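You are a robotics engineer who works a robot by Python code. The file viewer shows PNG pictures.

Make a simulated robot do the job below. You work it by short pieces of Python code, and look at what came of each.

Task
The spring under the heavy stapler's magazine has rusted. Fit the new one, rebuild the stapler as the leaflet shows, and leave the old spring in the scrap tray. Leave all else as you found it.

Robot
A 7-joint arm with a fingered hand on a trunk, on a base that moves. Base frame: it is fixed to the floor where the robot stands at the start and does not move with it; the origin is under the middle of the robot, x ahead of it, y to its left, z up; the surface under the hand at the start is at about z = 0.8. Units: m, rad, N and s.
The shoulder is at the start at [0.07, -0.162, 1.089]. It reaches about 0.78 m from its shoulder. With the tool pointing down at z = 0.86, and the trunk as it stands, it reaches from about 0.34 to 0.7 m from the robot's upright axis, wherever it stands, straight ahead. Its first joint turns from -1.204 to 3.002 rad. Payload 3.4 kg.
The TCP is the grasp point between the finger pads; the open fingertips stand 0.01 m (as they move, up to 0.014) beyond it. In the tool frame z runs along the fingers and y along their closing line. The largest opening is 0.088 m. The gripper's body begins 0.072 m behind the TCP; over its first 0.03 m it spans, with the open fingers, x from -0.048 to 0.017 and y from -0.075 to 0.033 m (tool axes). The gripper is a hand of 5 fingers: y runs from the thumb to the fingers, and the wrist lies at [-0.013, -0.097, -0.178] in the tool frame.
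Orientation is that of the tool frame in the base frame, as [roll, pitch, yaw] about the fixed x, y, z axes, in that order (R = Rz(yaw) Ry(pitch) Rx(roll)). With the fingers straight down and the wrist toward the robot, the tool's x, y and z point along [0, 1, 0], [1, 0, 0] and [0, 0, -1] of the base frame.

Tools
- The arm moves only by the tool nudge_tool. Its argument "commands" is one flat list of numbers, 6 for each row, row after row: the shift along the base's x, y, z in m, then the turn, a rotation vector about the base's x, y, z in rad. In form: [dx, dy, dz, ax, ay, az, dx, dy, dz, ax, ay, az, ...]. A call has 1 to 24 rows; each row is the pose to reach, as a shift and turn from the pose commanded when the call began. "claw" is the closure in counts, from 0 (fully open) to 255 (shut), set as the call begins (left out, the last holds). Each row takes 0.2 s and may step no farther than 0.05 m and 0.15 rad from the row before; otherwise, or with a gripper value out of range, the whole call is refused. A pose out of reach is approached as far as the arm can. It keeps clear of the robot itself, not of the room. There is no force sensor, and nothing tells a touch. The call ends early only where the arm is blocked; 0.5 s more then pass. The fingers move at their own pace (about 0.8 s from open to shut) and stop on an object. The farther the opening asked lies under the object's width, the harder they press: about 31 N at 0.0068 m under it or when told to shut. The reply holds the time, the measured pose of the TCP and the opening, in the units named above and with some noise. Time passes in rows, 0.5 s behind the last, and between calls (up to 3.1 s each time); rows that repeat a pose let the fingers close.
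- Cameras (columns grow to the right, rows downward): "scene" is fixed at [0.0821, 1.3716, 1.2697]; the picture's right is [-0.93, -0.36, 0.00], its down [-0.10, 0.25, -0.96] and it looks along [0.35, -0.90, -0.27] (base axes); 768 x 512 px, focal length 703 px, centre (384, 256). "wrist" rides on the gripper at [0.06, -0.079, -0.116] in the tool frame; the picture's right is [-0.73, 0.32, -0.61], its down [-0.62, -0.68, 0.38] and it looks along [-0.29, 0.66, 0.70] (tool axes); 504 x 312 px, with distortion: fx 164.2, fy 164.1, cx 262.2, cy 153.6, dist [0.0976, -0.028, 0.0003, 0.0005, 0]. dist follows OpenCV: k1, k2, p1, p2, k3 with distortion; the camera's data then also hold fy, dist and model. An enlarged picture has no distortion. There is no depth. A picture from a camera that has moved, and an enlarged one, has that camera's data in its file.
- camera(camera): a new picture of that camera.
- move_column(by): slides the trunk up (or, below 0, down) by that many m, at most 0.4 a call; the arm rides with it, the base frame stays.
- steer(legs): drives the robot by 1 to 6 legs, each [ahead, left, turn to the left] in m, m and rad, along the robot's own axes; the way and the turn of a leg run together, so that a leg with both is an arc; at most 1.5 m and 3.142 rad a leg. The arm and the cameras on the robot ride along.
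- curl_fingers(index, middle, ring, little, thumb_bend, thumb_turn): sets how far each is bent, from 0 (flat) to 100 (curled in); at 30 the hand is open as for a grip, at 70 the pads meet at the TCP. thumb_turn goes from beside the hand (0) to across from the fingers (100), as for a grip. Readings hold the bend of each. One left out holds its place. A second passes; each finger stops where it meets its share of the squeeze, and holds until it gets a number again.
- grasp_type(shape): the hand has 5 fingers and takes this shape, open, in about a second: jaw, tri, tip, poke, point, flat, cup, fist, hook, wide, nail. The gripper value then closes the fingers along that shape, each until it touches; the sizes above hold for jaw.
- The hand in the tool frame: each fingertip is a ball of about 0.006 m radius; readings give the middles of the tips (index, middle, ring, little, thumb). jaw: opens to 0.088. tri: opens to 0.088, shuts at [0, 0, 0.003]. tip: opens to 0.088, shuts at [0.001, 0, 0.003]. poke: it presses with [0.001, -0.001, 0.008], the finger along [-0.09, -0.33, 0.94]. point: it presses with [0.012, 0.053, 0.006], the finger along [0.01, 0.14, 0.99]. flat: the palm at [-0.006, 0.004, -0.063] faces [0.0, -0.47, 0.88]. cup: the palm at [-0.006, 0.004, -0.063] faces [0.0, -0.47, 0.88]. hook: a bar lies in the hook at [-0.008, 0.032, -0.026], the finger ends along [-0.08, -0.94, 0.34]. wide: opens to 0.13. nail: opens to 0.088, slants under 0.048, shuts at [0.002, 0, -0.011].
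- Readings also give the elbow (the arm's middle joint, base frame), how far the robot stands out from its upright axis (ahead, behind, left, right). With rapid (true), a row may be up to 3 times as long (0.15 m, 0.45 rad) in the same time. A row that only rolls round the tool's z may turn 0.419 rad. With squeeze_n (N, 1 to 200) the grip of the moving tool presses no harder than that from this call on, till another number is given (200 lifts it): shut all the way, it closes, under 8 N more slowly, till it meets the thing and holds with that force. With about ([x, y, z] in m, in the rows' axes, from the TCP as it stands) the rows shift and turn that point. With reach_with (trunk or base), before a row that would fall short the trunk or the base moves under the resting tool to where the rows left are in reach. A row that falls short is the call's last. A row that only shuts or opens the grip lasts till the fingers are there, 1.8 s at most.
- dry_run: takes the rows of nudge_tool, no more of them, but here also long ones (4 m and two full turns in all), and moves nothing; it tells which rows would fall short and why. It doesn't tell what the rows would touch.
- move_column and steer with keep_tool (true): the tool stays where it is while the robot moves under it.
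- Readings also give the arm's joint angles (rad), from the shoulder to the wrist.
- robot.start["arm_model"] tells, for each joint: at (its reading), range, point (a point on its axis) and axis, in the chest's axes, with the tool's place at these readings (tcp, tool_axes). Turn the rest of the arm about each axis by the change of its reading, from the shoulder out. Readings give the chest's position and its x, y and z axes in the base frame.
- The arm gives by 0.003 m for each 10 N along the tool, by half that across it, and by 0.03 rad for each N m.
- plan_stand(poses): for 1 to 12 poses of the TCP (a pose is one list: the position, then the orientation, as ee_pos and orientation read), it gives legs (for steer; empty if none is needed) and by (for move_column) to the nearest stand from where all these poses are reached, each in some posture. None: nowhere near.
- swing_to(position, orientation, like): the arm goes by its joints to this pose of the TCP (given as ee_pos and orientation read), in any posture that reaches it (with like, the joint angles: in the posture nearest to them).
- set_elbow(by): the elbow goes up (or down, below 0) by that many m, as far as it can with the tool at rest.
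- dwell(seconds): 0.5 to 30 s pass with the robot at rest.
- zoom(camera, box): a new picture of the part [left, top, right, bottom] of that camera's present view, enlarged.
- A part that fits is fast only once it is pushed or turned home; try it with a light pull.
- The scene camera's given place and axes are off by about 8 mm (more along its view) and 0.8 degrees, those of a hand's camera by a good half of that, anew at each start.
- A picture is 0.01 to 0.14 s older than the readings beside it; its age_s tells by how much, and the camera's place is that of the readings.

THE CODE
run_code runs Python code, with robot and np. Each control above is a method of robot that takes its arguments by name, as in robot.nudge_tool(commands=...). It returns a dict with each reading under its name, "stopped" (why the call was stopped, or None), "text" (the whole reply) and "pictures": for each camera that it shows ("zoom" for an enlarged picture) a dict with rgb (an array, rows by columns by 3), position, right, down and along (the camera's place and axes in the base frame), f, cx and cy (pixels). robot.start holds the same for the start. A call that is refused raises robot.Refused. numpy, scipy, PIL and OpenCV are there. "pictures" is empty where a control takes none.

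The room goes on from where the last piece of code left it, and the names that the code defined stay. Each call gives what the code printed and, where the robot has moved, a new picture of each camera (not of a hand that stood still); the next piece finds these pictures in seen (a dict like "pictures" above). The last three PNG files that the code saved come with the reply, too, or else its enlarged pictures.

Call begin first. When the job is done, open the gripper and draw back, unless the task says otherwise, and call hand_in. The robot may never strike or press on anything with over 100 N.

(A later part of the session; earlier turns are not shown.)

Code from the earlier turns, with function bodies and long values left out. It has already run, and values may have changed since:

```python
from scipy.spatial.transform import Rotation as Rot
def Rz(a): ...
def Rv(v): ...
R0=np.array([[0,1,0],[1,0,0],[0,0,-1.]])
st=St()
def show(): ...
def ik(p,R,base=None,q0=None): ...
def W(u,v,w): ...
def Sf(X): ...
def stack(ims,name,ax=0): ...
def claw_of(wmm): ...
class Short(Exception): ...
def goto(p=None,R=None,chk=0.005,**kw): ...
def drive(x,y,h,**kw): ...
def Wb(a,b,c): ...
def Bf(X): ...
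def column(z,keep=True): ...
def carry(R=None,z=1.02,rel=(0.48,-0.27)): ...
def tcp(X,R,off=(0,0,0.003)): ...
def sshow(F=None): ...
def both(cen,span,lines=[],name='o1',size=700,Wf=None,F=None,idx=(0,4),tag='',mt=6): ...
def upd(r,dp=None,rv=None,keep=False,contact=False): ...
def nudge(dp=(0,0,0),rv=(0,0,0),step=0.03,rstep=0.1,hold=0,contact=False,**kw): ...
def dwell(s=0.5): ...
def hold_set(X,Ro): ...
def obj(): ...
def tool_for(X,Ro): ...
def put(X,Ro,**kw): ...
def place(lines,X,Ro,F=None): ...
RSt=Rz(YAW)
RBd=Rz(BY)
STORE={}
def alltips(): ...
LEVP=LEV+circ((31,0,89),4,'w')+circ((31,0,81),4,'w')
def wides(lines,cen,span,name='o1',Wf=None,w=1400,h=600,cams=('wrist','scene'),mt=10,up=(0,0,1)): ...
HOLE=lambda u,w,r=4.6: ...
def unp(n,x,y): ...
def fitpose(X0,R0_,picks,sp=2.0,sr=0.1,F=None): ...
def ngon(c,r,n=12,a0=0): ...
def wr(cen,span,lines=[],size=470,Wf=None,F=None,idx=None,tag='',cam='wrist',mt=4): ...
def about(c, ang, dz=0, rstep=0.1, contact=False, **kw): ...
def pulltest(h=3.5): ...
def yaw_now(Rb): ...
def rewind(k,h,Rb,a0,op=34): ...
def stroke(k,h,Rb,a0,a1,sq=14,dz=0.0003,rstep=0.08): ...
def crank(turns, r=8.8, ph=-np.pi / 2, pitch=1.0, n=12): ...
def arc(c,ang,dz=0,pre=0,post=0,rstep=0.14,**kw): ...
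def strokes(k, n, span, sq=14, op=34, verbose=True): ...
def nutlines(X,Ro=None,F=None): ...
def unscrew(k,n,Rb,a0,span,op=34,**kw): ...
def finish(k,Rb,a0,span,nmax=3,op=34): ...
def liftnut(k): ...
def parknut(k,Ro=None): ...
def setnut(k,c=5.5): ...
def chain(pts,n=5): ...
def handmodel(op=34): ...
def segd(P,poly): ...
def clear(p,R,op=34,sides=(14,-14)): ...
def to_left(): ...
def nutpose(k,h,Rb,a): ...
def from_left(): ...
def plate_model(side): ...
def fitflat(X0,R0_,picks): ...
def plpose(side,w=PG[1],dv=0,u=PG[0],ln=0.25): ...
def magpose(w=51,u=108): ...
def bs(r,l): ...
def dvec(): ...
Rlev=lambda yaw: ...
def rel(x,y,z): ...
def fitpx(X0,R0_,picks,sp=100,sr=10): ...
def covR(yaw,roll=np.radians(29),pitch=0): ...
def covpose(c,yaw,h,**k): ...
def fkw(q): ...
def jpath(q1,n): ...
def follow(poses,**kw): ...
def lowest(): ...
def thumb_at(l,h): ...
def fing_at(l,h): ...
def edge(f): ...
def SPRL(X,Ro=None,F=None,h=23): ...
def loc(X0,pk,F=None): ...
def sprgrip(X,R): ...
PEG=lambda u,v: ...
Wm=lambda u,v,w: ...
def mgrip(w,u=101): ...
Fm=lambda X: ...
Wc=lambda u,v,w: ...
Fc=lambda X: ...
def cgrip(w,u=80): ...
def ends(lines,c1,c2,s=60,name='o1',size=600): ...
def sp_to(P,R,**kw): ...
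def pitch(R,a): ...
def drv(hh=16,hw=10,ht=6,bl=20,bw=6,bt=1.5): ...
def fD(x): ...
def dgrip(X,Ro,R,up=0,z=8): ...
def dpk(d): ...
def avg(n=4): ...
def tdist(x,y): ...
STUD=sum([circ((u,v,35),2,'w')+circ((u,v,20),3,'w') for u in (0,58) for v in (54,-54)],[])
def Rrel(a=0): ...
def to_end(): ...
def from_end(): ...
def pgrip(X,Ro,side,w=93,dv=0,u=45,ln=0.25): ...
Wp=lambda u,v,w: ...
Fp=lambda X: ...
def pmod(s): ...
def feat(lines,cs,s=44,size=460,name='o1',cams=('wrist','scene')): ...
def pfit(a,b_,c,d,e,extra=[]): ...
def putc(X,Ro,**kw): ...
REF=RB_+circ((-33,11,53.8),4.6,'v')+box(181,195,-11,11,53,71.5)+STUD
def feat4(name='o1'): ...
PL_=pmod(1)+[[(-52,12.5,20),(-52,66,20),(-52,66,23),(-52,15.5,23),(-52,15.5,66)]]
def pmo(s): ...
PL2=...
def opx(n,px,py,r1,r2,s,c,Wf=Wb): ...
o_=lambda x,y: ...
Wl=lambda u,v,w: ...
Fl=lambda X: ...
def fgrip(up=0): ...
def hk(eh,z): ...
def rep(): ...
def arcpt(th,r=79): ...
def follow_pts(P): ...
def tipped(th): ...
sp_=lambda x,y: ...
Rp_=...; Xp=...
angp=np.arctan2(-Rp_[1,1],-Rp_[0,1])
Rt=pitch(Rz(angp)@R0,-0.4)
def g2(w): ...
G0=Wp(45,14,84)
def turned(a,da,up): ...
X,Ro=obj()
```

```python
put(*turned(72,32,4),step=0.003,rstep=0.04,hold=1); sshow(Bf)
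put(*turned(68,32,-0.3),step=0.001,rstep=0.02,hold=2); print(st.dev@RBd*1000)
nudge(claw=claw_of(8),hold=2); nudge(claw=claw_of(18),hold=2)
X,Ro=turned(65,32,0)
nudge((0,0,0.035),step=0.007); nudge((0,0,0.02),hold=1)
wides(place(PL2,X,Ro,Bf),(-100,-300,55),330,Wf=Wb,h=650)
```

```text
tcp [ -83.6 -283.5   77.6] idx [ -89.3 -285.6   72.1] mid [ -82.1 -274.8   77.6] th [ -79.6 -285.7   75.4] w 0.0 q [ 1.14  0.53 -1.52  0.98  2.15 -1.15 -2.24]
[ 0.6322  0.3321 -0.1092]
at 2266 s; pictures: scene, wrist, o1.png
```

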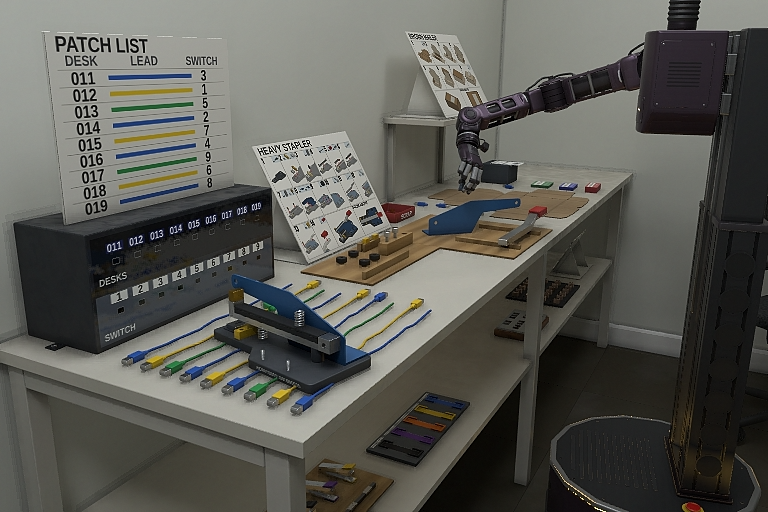

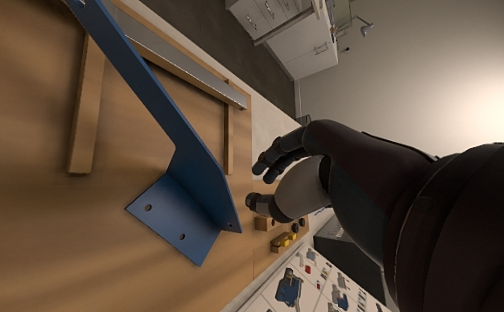

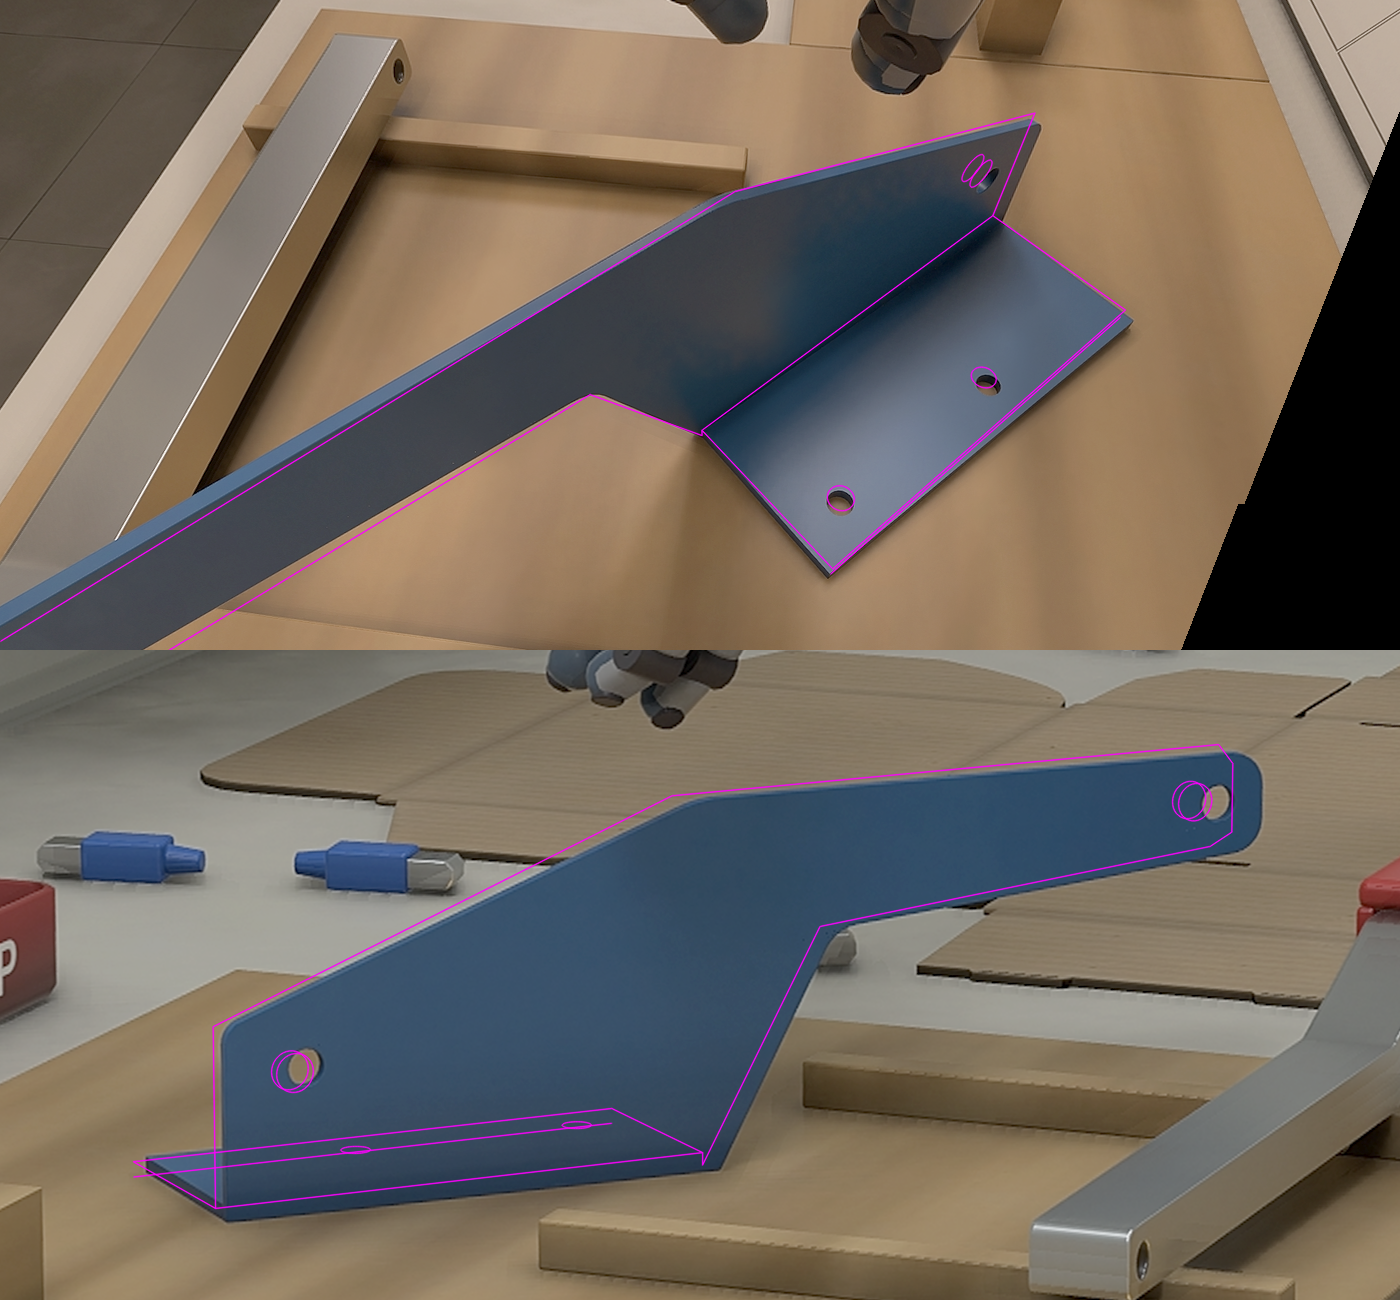

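```python
sp_=lambda x,y: (x-10,y)
Xp,Rp_=fitflat(X,Ro,[((0,54,23),'wristW',(988,384)),((58,54,23),'wristW',(840,501)),((-33,15.5,53.8),'wristW',(989,178)),((73,66,23),'wristW',(829,574)),((204,12.5,97),'sceneW',sp_(1220,152)),((-33,12.5,53.8),'sceneW',sp_(305,417))])
print(Bf(Wp(45,14,86)),np.degrees(np.arctan2(Rp_[1,0],Rp_[0,0])))
goto(Wb(-110,-300,190),pitch(Rz(1.5)@R0,-0.2),rstep=0.08); goto(Wb(-110,-300,200),Rz(0.5)@R0,rstep=0.08)
carry(Rrel(0.1),z=1.02); column(1.32); drive(0.055,-0.04,-0.135); show()
LG=dict(u=44.7,ln=0.23)
nudge(claw=claw_of(14))
goto(*pgrip(Xp,Rp_,1,165,**LG),rstep=0.08); goto(*pgrip(Xp,Rp_,1,120,**LG),hold=1); sshow(Fp)
wides(PL_,(60,14,70),380,Wf=Wp,h=650)
```

```text
flat shift [ 1.6 -1.6  0. ] deg -1.63 res [-0.7  0.3 -0.7  0.5 -0.4  0.6 -0.5 -0.1 -1.6  0.5 -0.9  0.6 -0. ]
[ -80.6933 -283.6529   73.9   ] -142.64788940517957
t 2277.1 p [ 0.4946 -0.3758  1.0192] rpy [-3.139, -0.008, 1.536] w 0.0191 q [ 1.419  1.241 -1.82   1.986  0.796 -0.789  0.998] base [0.0541, -0.0355, -0.135] chest z 1.3158
tcp [ 44.4  13.9 122. ] idx [ 36.1  27.4 121.3] mid [ 52.3  26.7 121.7] th [ 44.3   1.3 115.2] w 14.1 q [ 1.03  0.93 -1.71  1.57  0.24 -1.22  2.01]
at 2282 s; pictures: scene, wrist, o1.png
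```

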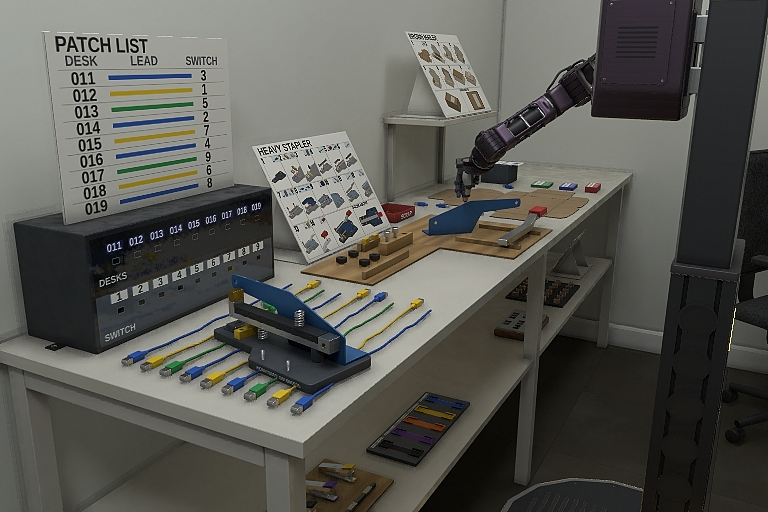

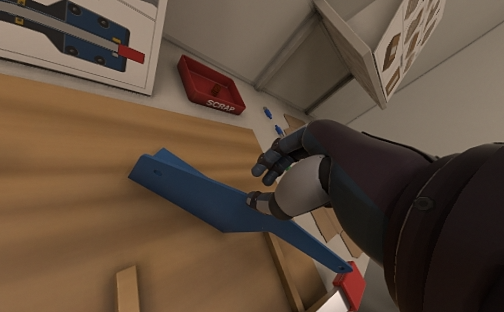

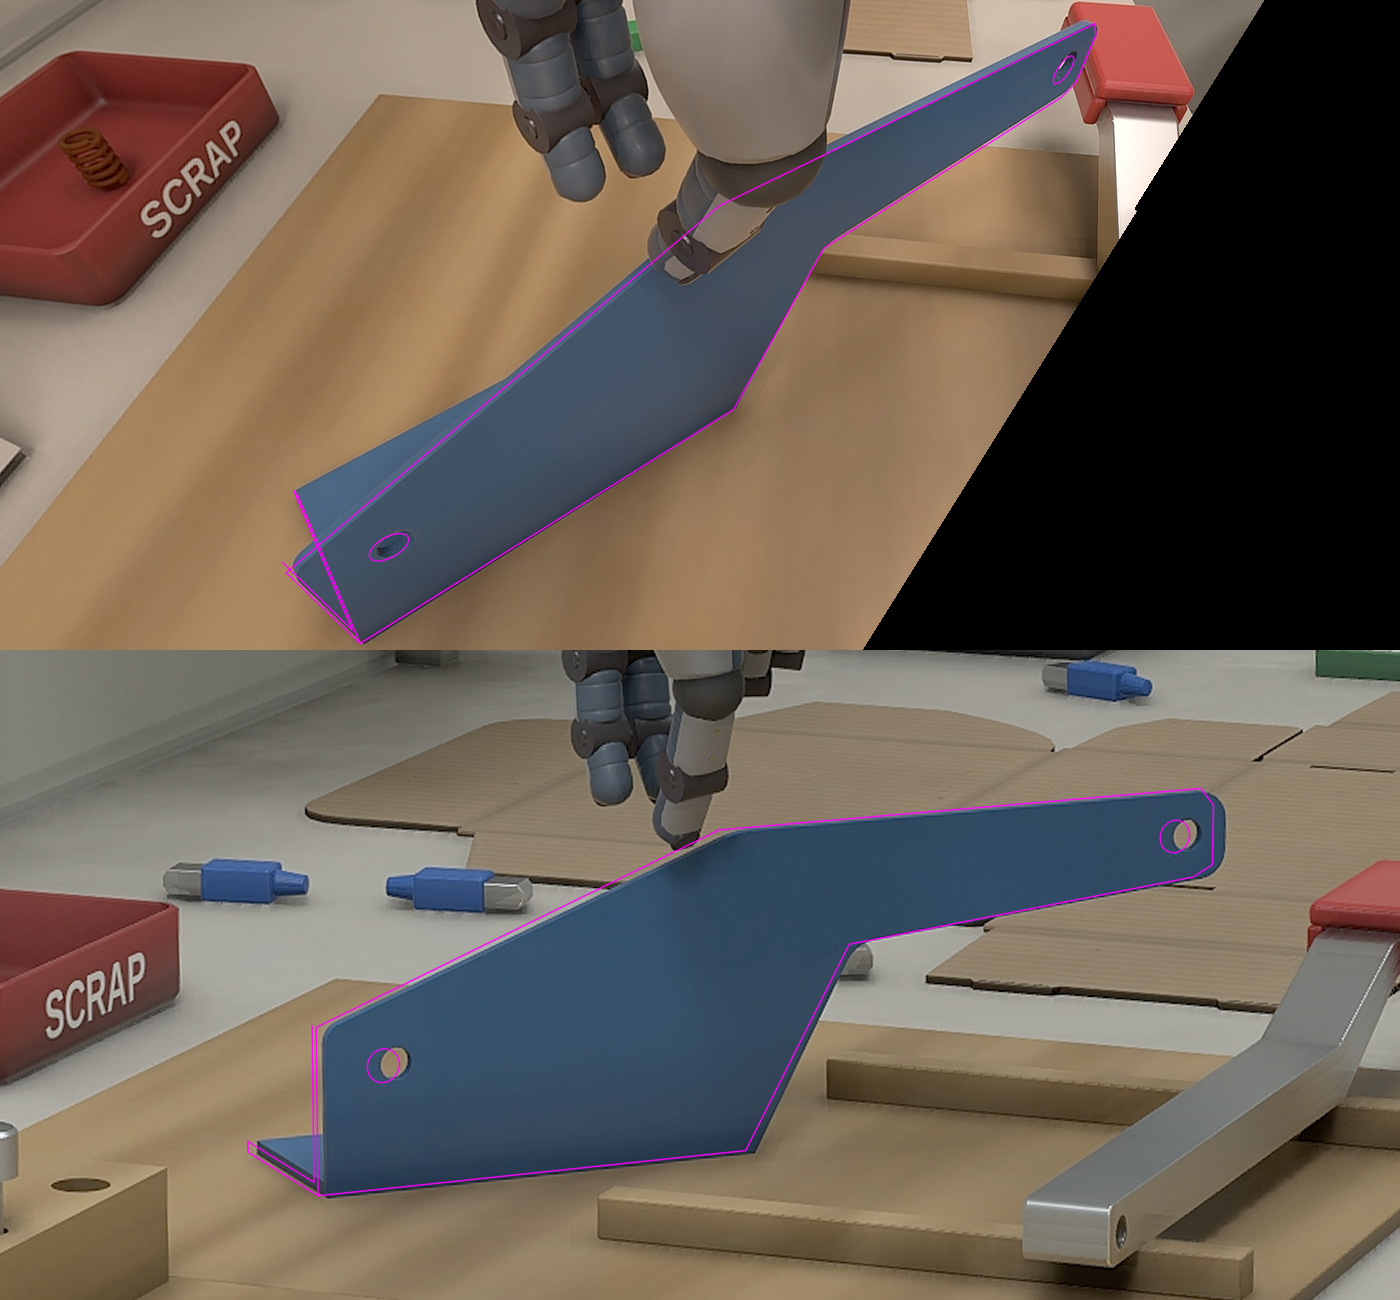

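```python
def smooth(p,R=None,v=0.06,wv=0.3,nmin=4):
    # eased move (cosine profile); v, wv: peak speeds in m/s and rad/s
    R=st.R.copy() if R is None else R; p=np.array(p,float); dp=p-st.p; rv=Rot.from_matrix(R@st.R.T).as_rotvec()
    n=max(nmin,int(np.ceil(np.pi/2*max(np.linalg.norm(dp)/v,np.linalg.norm(rv)/wv)/0.2)))
    if n>23:
        k=int(np.ceil(n/23)); p0,R0_=st.p.copy(),st.R.copy()
        for j in range(1,k+1): smooth(p0+dp*j/k,Rv(rv*j/k)@R0_,v*1.05,wv*1.05)
        return
    rows=[]
    for i in range(1,n+1): s_=(1-np.cos(np.pi*i/n))/2; rows+=list(dp*s_)+list(rv*s_)
    r=upd(robot.nudge_tool(commands=[float(x) for x in rows+rows[-6:]]),dp,rv)
    if np.linalg.norm(st.p-p)>0.005 or r.get('stopped'): print('SHORT',(st.p-p)*1000); print(r['text']); raise Short()
def sput(X,Ro,**k): smooth(*tool_for(X,Ro),**k); held_ok()
def held_ok():
    t=np.array(st.r['fingertips'])*1000
    if t[4,1]>t[0,1]-5: print('LOST',t.round(1)); raise Short()
goto(*pgrip(Xp,Rp_,1,106,**LG),step=0.008); goto(*pgrip(Xp,Rp_,1,86,**LG),step=0.004,hold=2); sshow(Fp); print((st.dev@Rp_*1000).round(1))
nudge(claw=claw_of(7),hold=2); nudge(claw=255,squeeze_n=28,hold=4); sshow(Fp); alltips()
hold_set(Xp,Rp_)
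smooth(st.p+np.array([0,0,0.012]),v=0.02); alltips()
X,Ro=obj(); cs=[(204,12,109),(45,14,100),(-40,14,55)]
a=np.concatenate([wr(c,70,place(PL_,X,Ro,Fp),size=460,Wf=Wp,F=Fp,tag='F%d'%i,mt=4) for i,c in enumerate(cs)],1)
dwell(8); alltips()
b_=np.concatenate([wr(c,70,place(PL_,X,Ro,Fp),size=460,Wf=Wp,F=Fp,tag='F%d'%i,mt=4) for i,c in enumerate(cs)],1)
stack([a,b_],'o1')
```

```text
tcp [44.7 13.8 88.2] idx [36.4 27.3 87.5] mid [52.6 26.6 87.9] th [44.6  1.2 81.4] w 14.1 q [ 0.99  0.87 -1.75  1.46  0.2  -1.15  2.07]
[ 0.   0.4 -0.4]
tcp [44.7 13.8 88.2] idx [39.4 21.3 86.9] mid [53.8 18.1 87.7] th [41.1 11.8 88.3] w 5.2 q [ 0.99  0.88 -1.75  1.46  0.2  -1.15  2.07]
[[5.3, 7.0, 2.9], [-9.1, 4.1, 1.4], [-21.9, -4.2, -54.2], [-29.6, -5.0, -59.3], [3.6, -1.9, -0.6]] [69.0, 71.0, 100.0, 100.0, 69.0, 100.0]
[[7.0, 6.5, 2.5], [-7.0, 6.9, 1.0], [-21.9, -4.2, -54.2], [-29.6, -5.0, -59.3], [0.1, -2.3, -0.7]] [70.0, 70.0, 100.0, 100.0, 69.0, 100.0]
[[7.8, 4.9, 2.6], [-6.8, 6.3, 2.3], [-21.9, -4.2, -54.2], [-29.6, -5.0, -59.3], [0.4, -3.8, 0.1]] [71.0, 70.0, 100.0, 100.0, 69.0, 100.0]
at 2297 s; pictures: scene, wrist, o1.png
```

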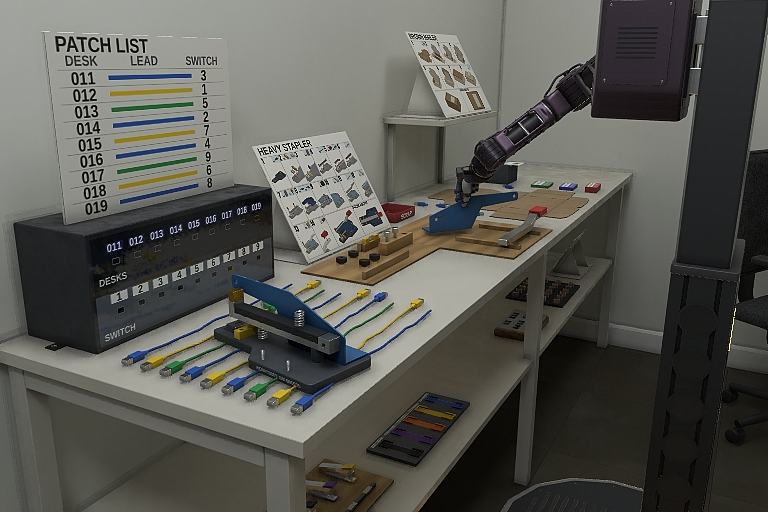

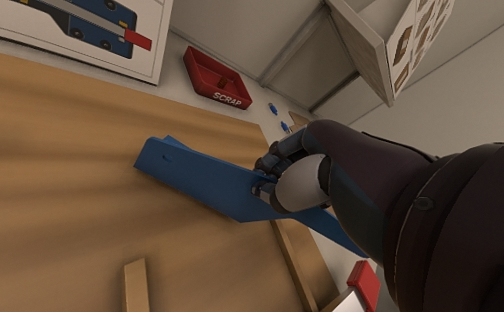

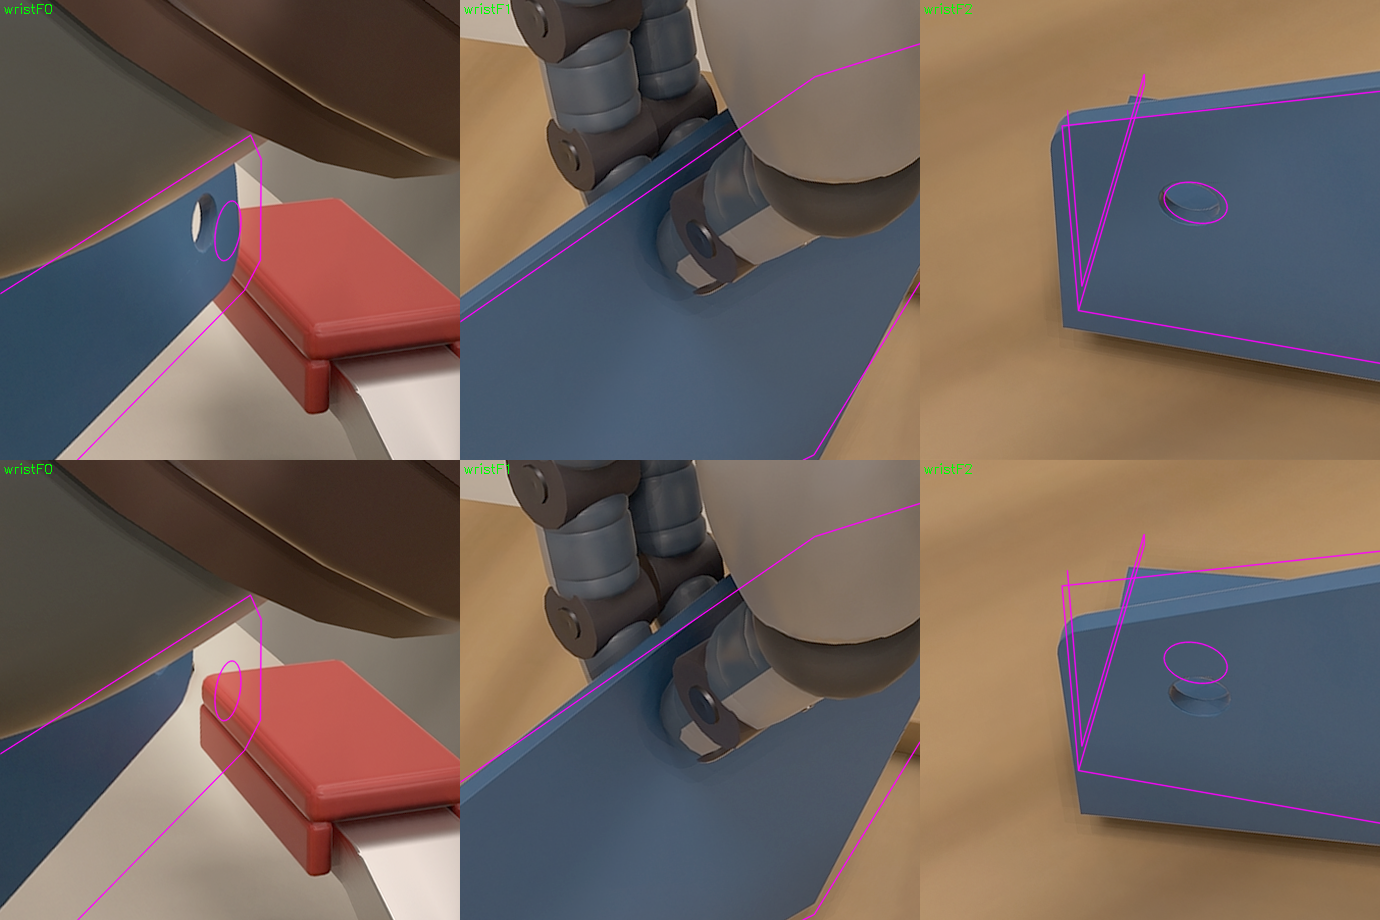

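```python
wides(place(PL_,X,Ro,Fp),(60,14,80),380,Wf=Wp,h=650)
```

```text
at 2297 s; pictures: o1.png
```

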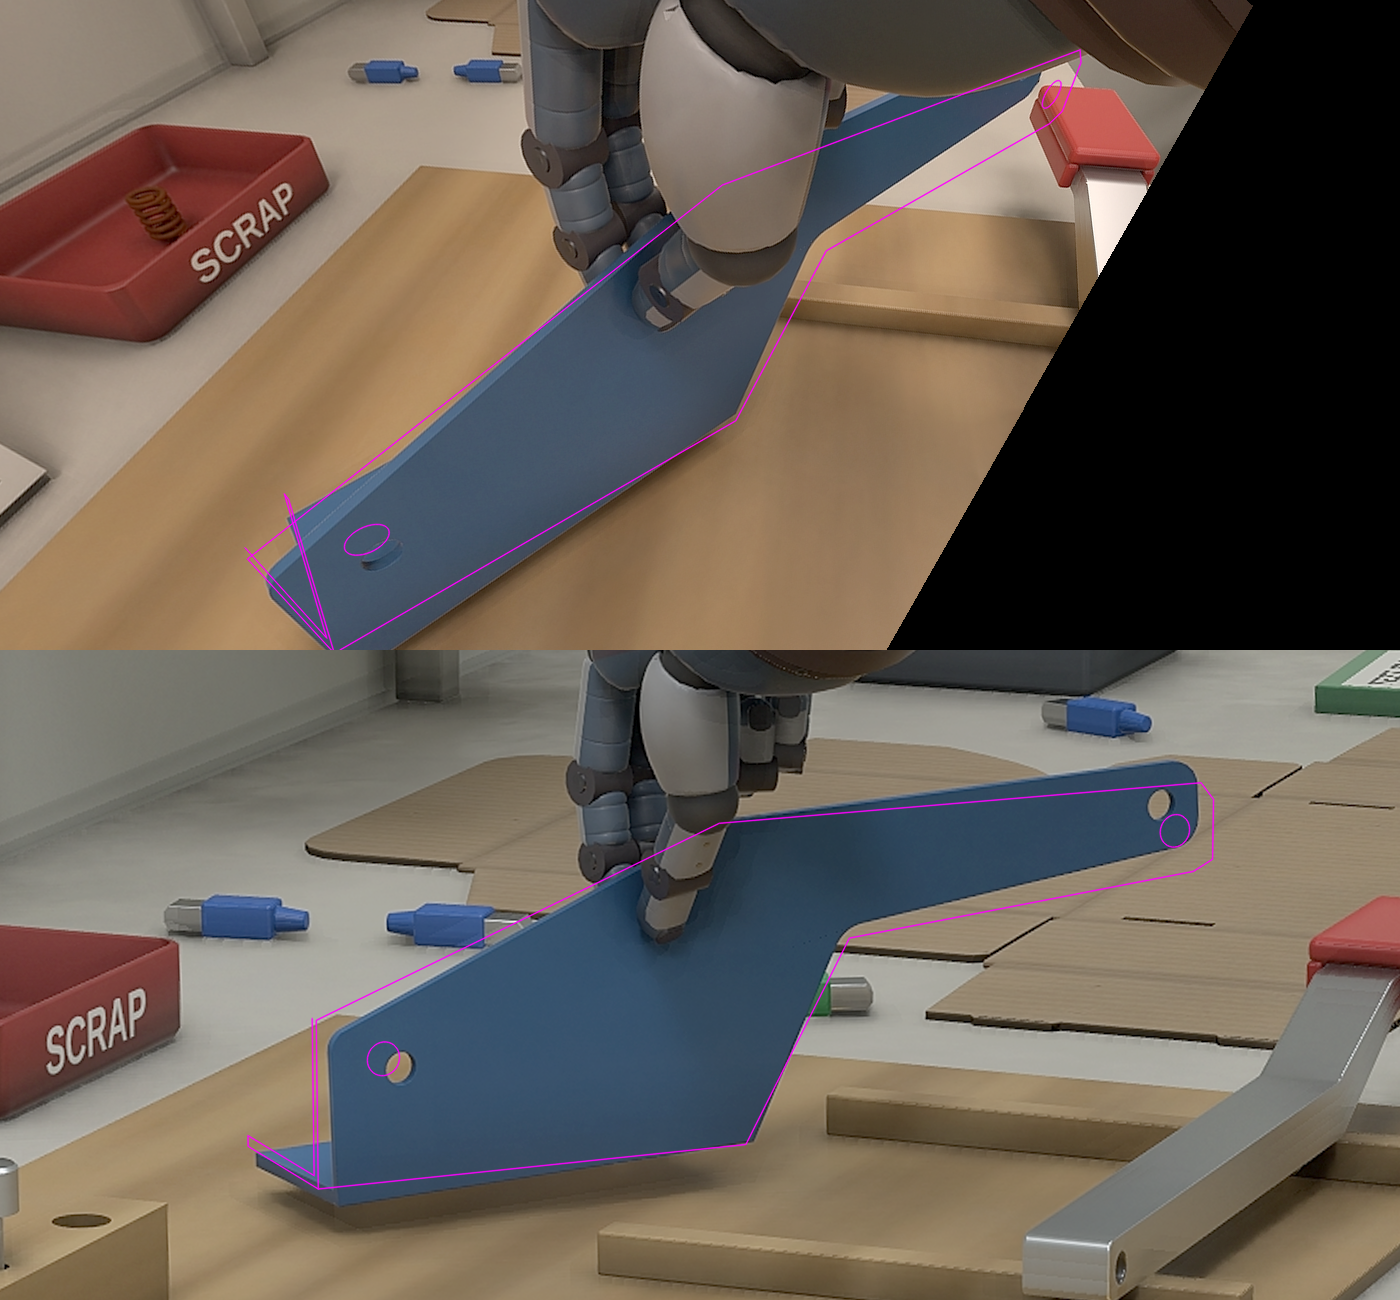

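```python
hold_set(*fitpx(X,Ro,[((204,12.5,97),'sceneW',(1162-10,154)),((-33,12.5,53.8),'sceneW',(401-10,417)),((73,12.5,19.3),'sceneW',(754-10,491)),((-52,66,23),'sceneW',(257-10,505)),((-33,12.5,53.8),'wristW',(382,555)),((73,12.5,19.3),'wristW',(737,414)),((-52,66,23),'wristW',(289,519))]))
def sturn(a,dp=(0,0,0),**k): smooth(st.p+np.array(dp),Rz(a)@st.R,**k); held_ok(); print(st.q.round(2),np.array(st.r['fingertips'])[[0,1,4]].round(4).tolist())
sturn(0,(0,0,0.07),v=0.06)
sturn(1.0,(0.0,0.04,1.005-st.p[2]),v=0.08,wv=0.4)
drive(0.11,0.62,-0.12); held_ok(); show(); X,Ro=obj(); print(Sf(st.p),np.degrees(Rot.from_matrix(RSt.T@Ro).as_rotvec()))
```

```text
res [-0.1  0.3  0.2  0.2  0.7 -0.1  0.6 -0.1 -0.4  0.1 -0.2 -0.2  0.   0. ]
[ 1.14  1.01 -1.72  1.72  0.32 -1.29  1.94] [[0.0078, 0.0049, 0.0026], [-0.0068, 0.0063, 0.0023], [0.0005, -0.0042, 0.0006]]
[ 1.4   1.27 -1.93  1.78  0.53 -0.34  1.06] [[0.0072, 0.0061, 0.0021], [-0.0072, 0.005, 0.0008], [0.0005, -0.0042, 0.0006]]
t 2307.6 p [0.5901 0.2441 1.0042] rpy [2.916, -0.004, 1.669] w 0.0049 q [ 1.389  1.271 -1.923  1.782  0.522 -0.347  1.066] base [0.1148, 0.6158, -0.12] chest z 1.3177
[ 136.6283 -178.8415  204.157 ] [ -2.3069  -0.2059 -60.6936]
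at 2308 s; pictures: scene, wrist
```

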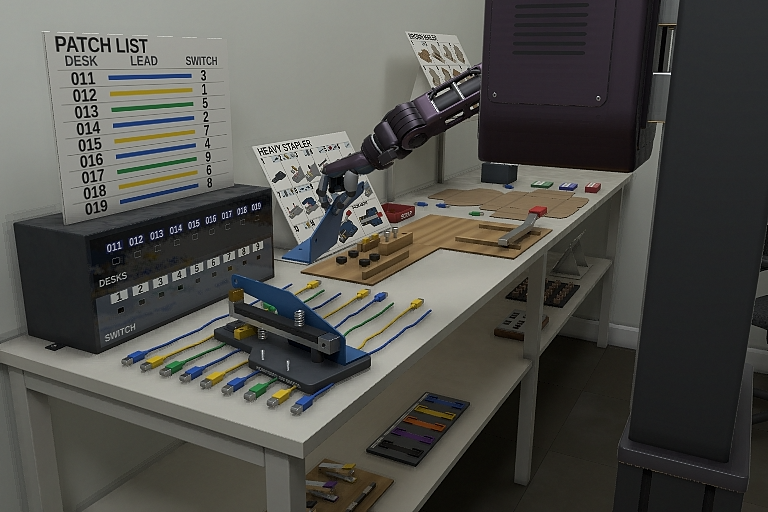

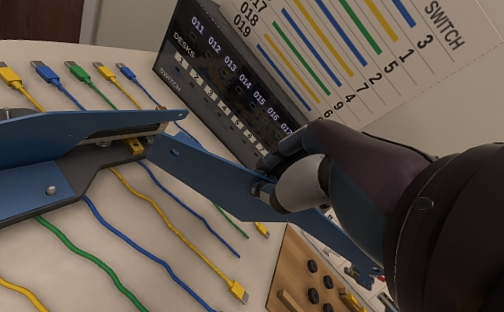

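```python
sturn(0.3,rel(0.51,-0.24,1.02)-st.p,v=0.08,wv=0.4)
sput(W(0,18,128),RSt,v=0.08,wv=0.4); sshow()
sput(W(0,14,34),RSt,v=0.06); sshow()
X,Ro=obj()
wides(place(PL2,X,Ro)+STUD,(75,25,85),420,h=700)
```

```text
[ 1.6   1.18 -2.13  1.84  0.79 -0.24  0.74] [[0.0072, 0.0061, 0.0021], [-0.0085, 0.0054, 0.0005], [-0.0003, -0.0037, 0.0008]]
tcp [ 45.2  30.  216.2] idx [ 38.4  36.9 215.8] mid [ 54.   34.9 216.8] th [ 45.2  26.6 214.4] w 5.0 q [ 1.79  0.69 -2.53  1.71  0.44  0.33  0.98]
tcp [ 44.9  26.7 121.7] idx [ 38.5  32.7 122.3] mid [ 53.8  31.5 122.3] th [ 45.   23.3 120. ] w 5.0 q [ 1.42  0.67 -2.32  1.46  0.3   0.36  0.94]
at 2316 s; pictures: scene, wrist, o1.png
```

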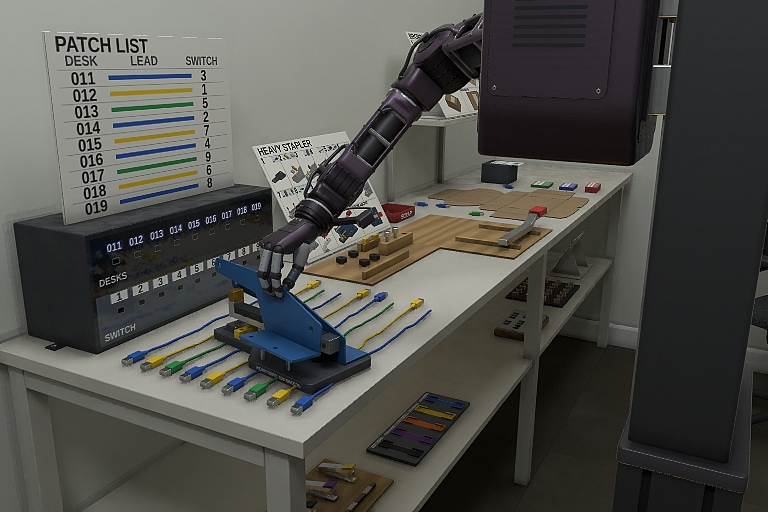

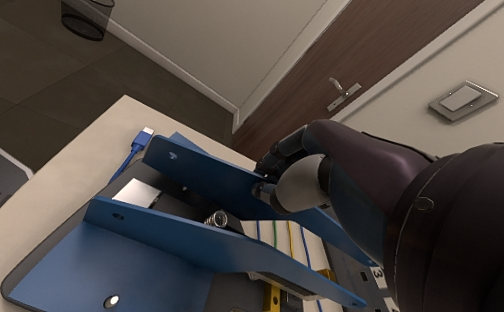

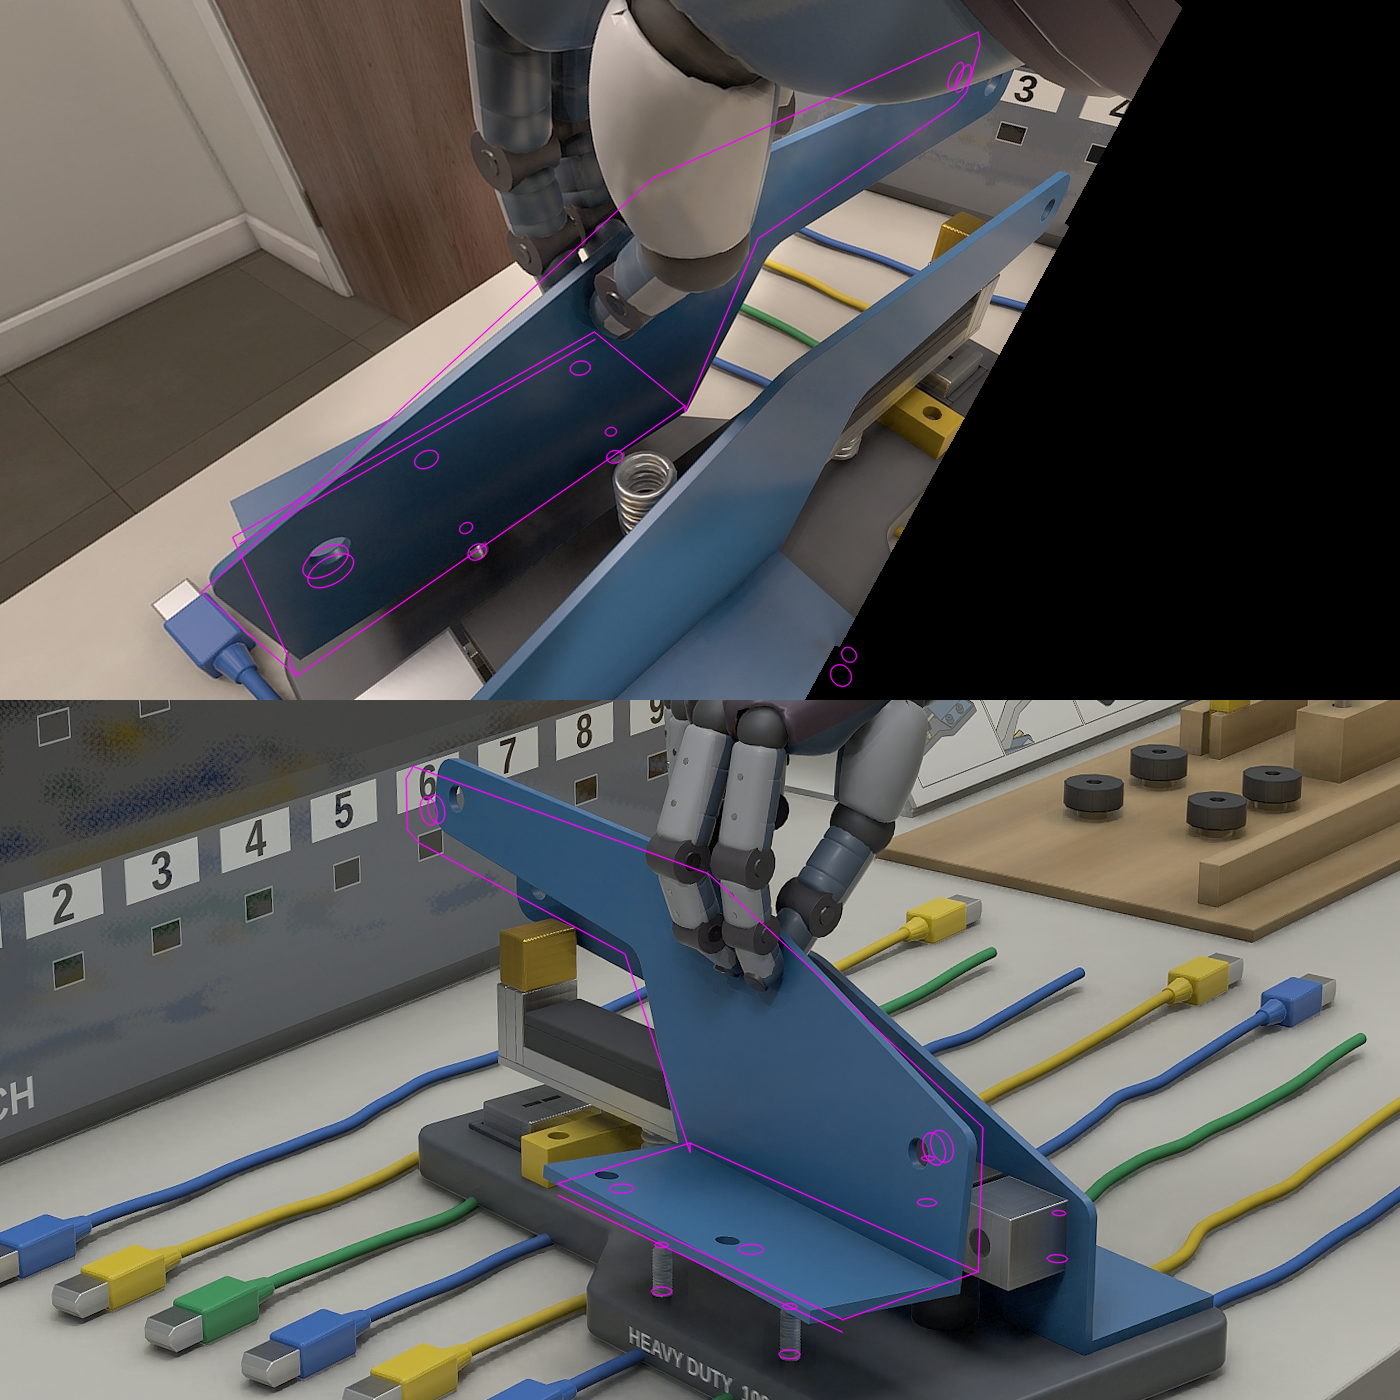

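```python
pk=[((204,15.5,97),'sceneW',(456,98)),((-33,15.5,53.8),'sceneW',(918,453)),((58,54,23),'sceneW',(606,475)),((0,54,23),'sceneW',(727,541)),((73,66,23),'sceneW',(544,466)),((-52,66,23),'sceneW',(811,611)),
    ((-33,12.5,53.8),'wristW',(331,556)),((-52,66,23),'wristW',(231,500)),((-52,12.5,19.3),'wristW',(298,659)),((73,12.5,19.3),'wristW',(686,408))]
Xn,Rn=fitpose(X,Ro,pk,sp=10); hold_set(Xn,Rn)
sput(W(0,4,22),RSt,v=0.02,wv=0.06); dwell(1.0); sshow()
PL3=PL2+[[(-52,12.5,19.3),(73,12.5,19.3)],[(-52,12.5,19.3),(-52,12.5,66)]]
def featL(name='o1'):
    X,Ro=obj(); h=Sf(X)[2]; L=place(PL3,X,Ro)+REF
    a=np.concatenate([wr(c,s_,L,size=460,cam='wrist',tag='F%d'%i,mt=6) for i,(c,s_) in enumerate([((-35,8,50+h),70),((-45,55,25+h),70),((195,0,85+h),90)])],1)
    b=np.concatenate([wr(c,s_,L,size=460,cam='scene',tag='F%d'%i,mt=6) for i,(c,s_) in enumerate([((58,54,30+h/2),44),((0,54,30+h/2),44),((-35,12,45+h),70)])],1)
    stack([a,b],name)
featL()
```

```text
shift [ 0.88  8.58 -1.5 ] rot deg [ 5.36 -0.79 -2.8 ] res mm [-0.2   0.31 -0.    0.36 -0.06 -0.1  -0.13 -0.38 -0.35 -0.53 -0.52 -0.34 -1.15 -0.32 -0.22  0.57  0.91  0.21  0.29  0.72]
tcp [ 44.3  18.4 110.5] idx [ 38.2  23.5 109.5] mid [ 52.9  23.7 110.5] th [ 44.5  14.9 109.1] w 5.0 q [ 1.45  0.62 -2.39  1.43  0.16  0.37  1.11]
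at 2320 s; pictures: scene, wrist, o1.png
```

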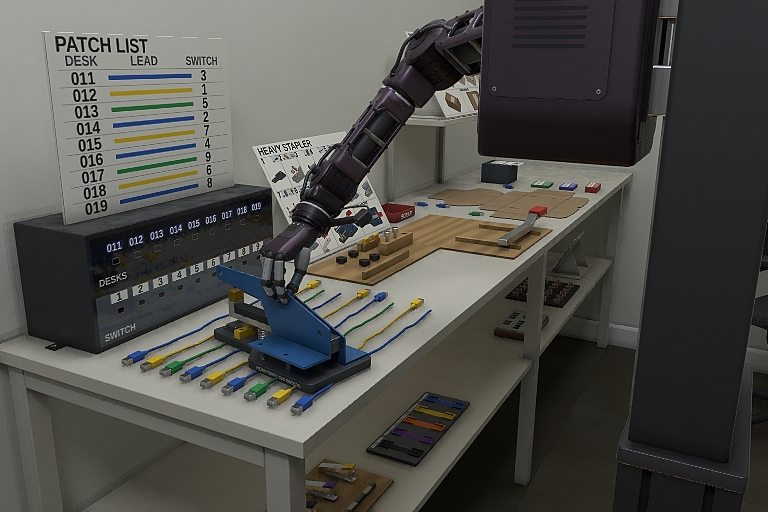

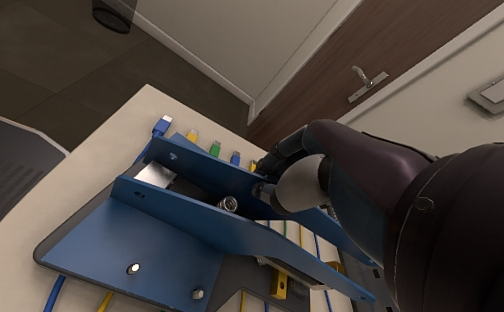

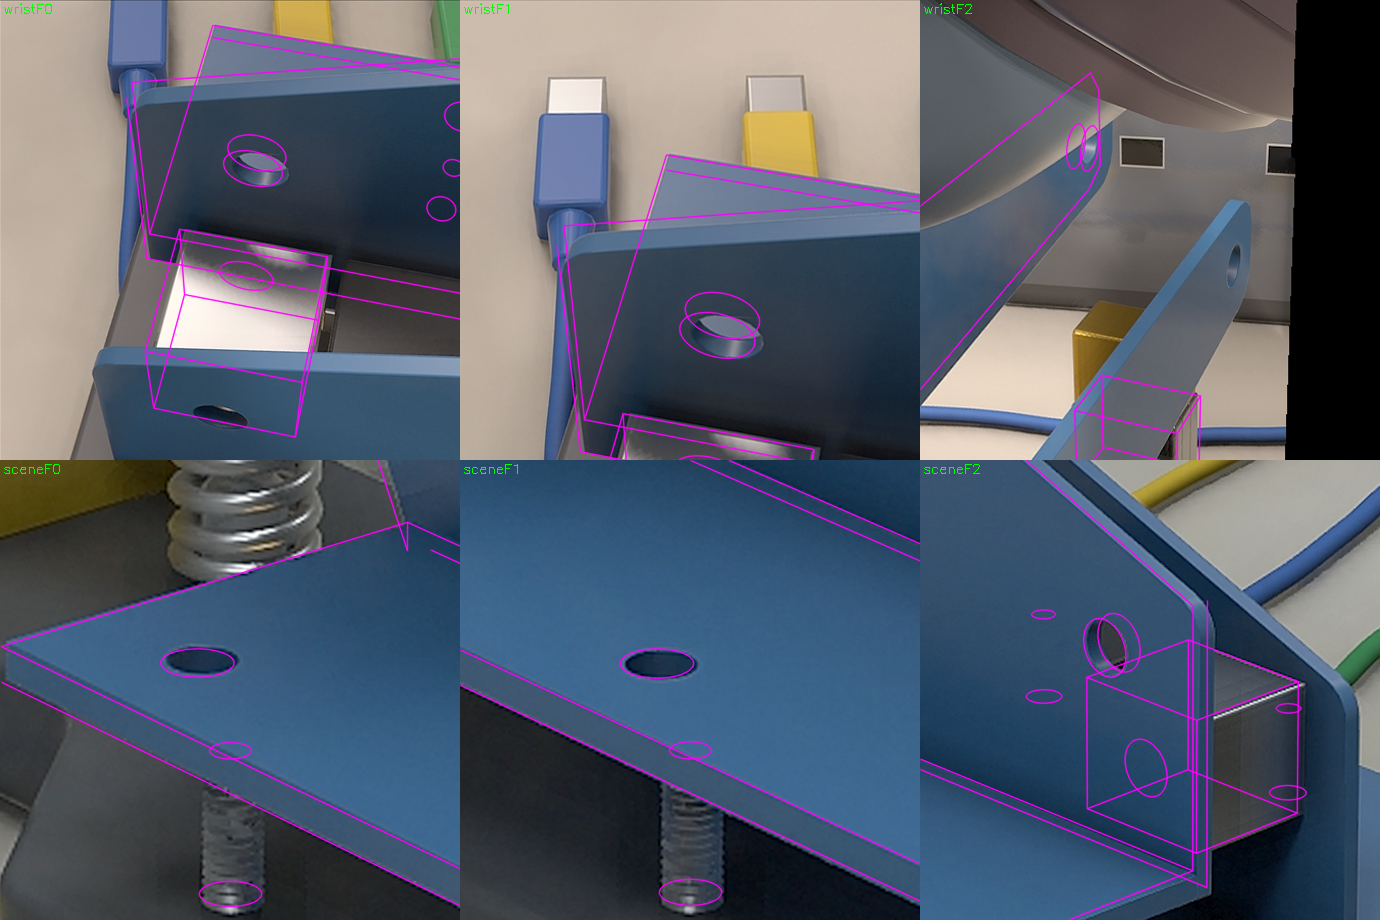

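```python
X,Ro=obj(); hold_set(X+RSt@np.array([0.0003,0,0]),Ro)
putc(W(0,-0.2,18),RSt,step=0.001,hold=3); print((st.dev@RSt*1000).round(1)); featL()
```

```text
[ 0.  -0.6 -0.6]
at 2322 s; pictures: scene, wrist, o1.png
```

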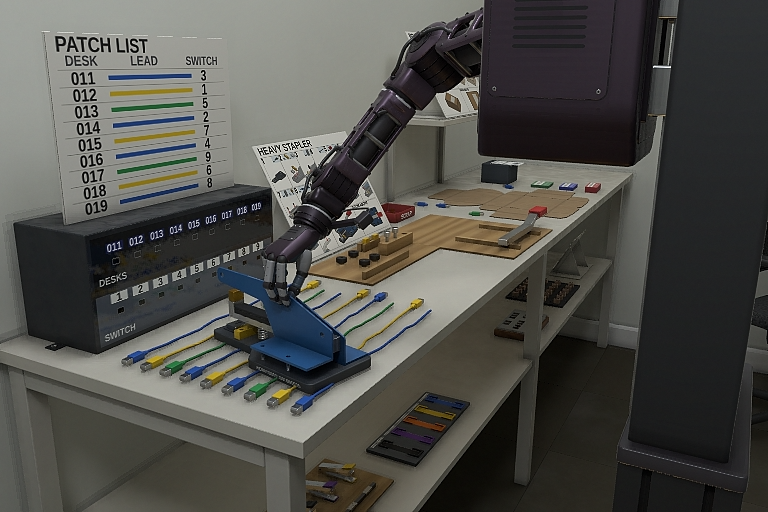

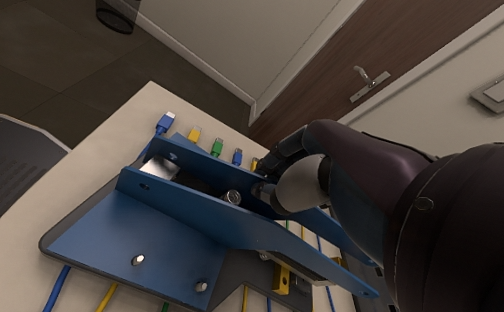

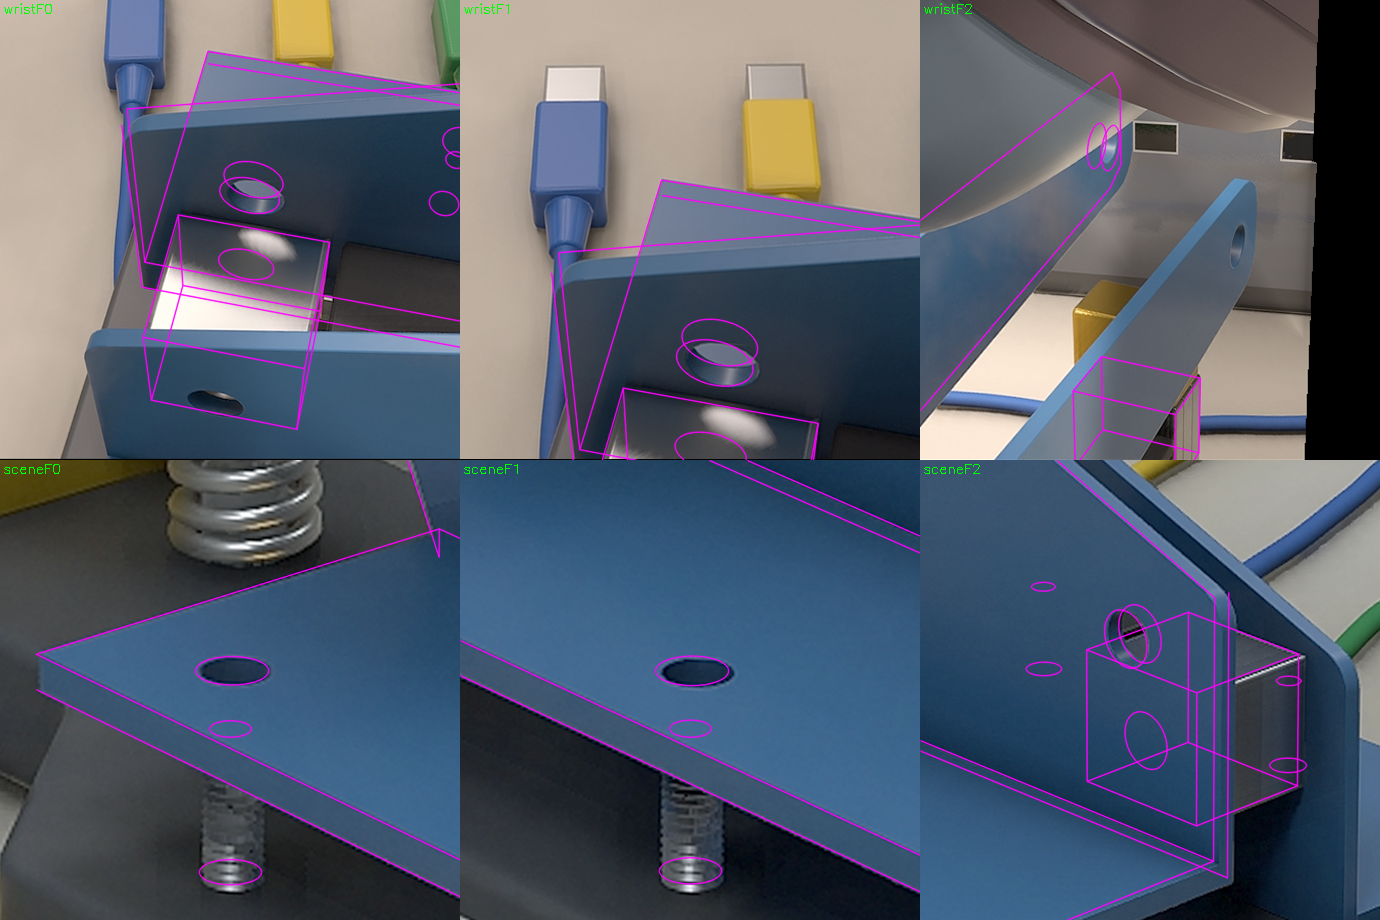

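```python
putc(W(0.1,-0.1,11.5),RSt,step=0.0008,hold=2); print((st.dev@RSt*1000).round(1)); sshow(); featL()
```

```text
[-0.4  0.9  0.3]
tcp [44.5 13.9 99.5] idx [38.4 19.  98.6] mid [53.1 19.2 99.6] th [44.7 10.4 98.2] w 5.0 q [ 1.42  0.62 -2.37  1.39  0.15  0.39  1.09]
at 2325 s; pictures: scene, wrist, o1.png
```

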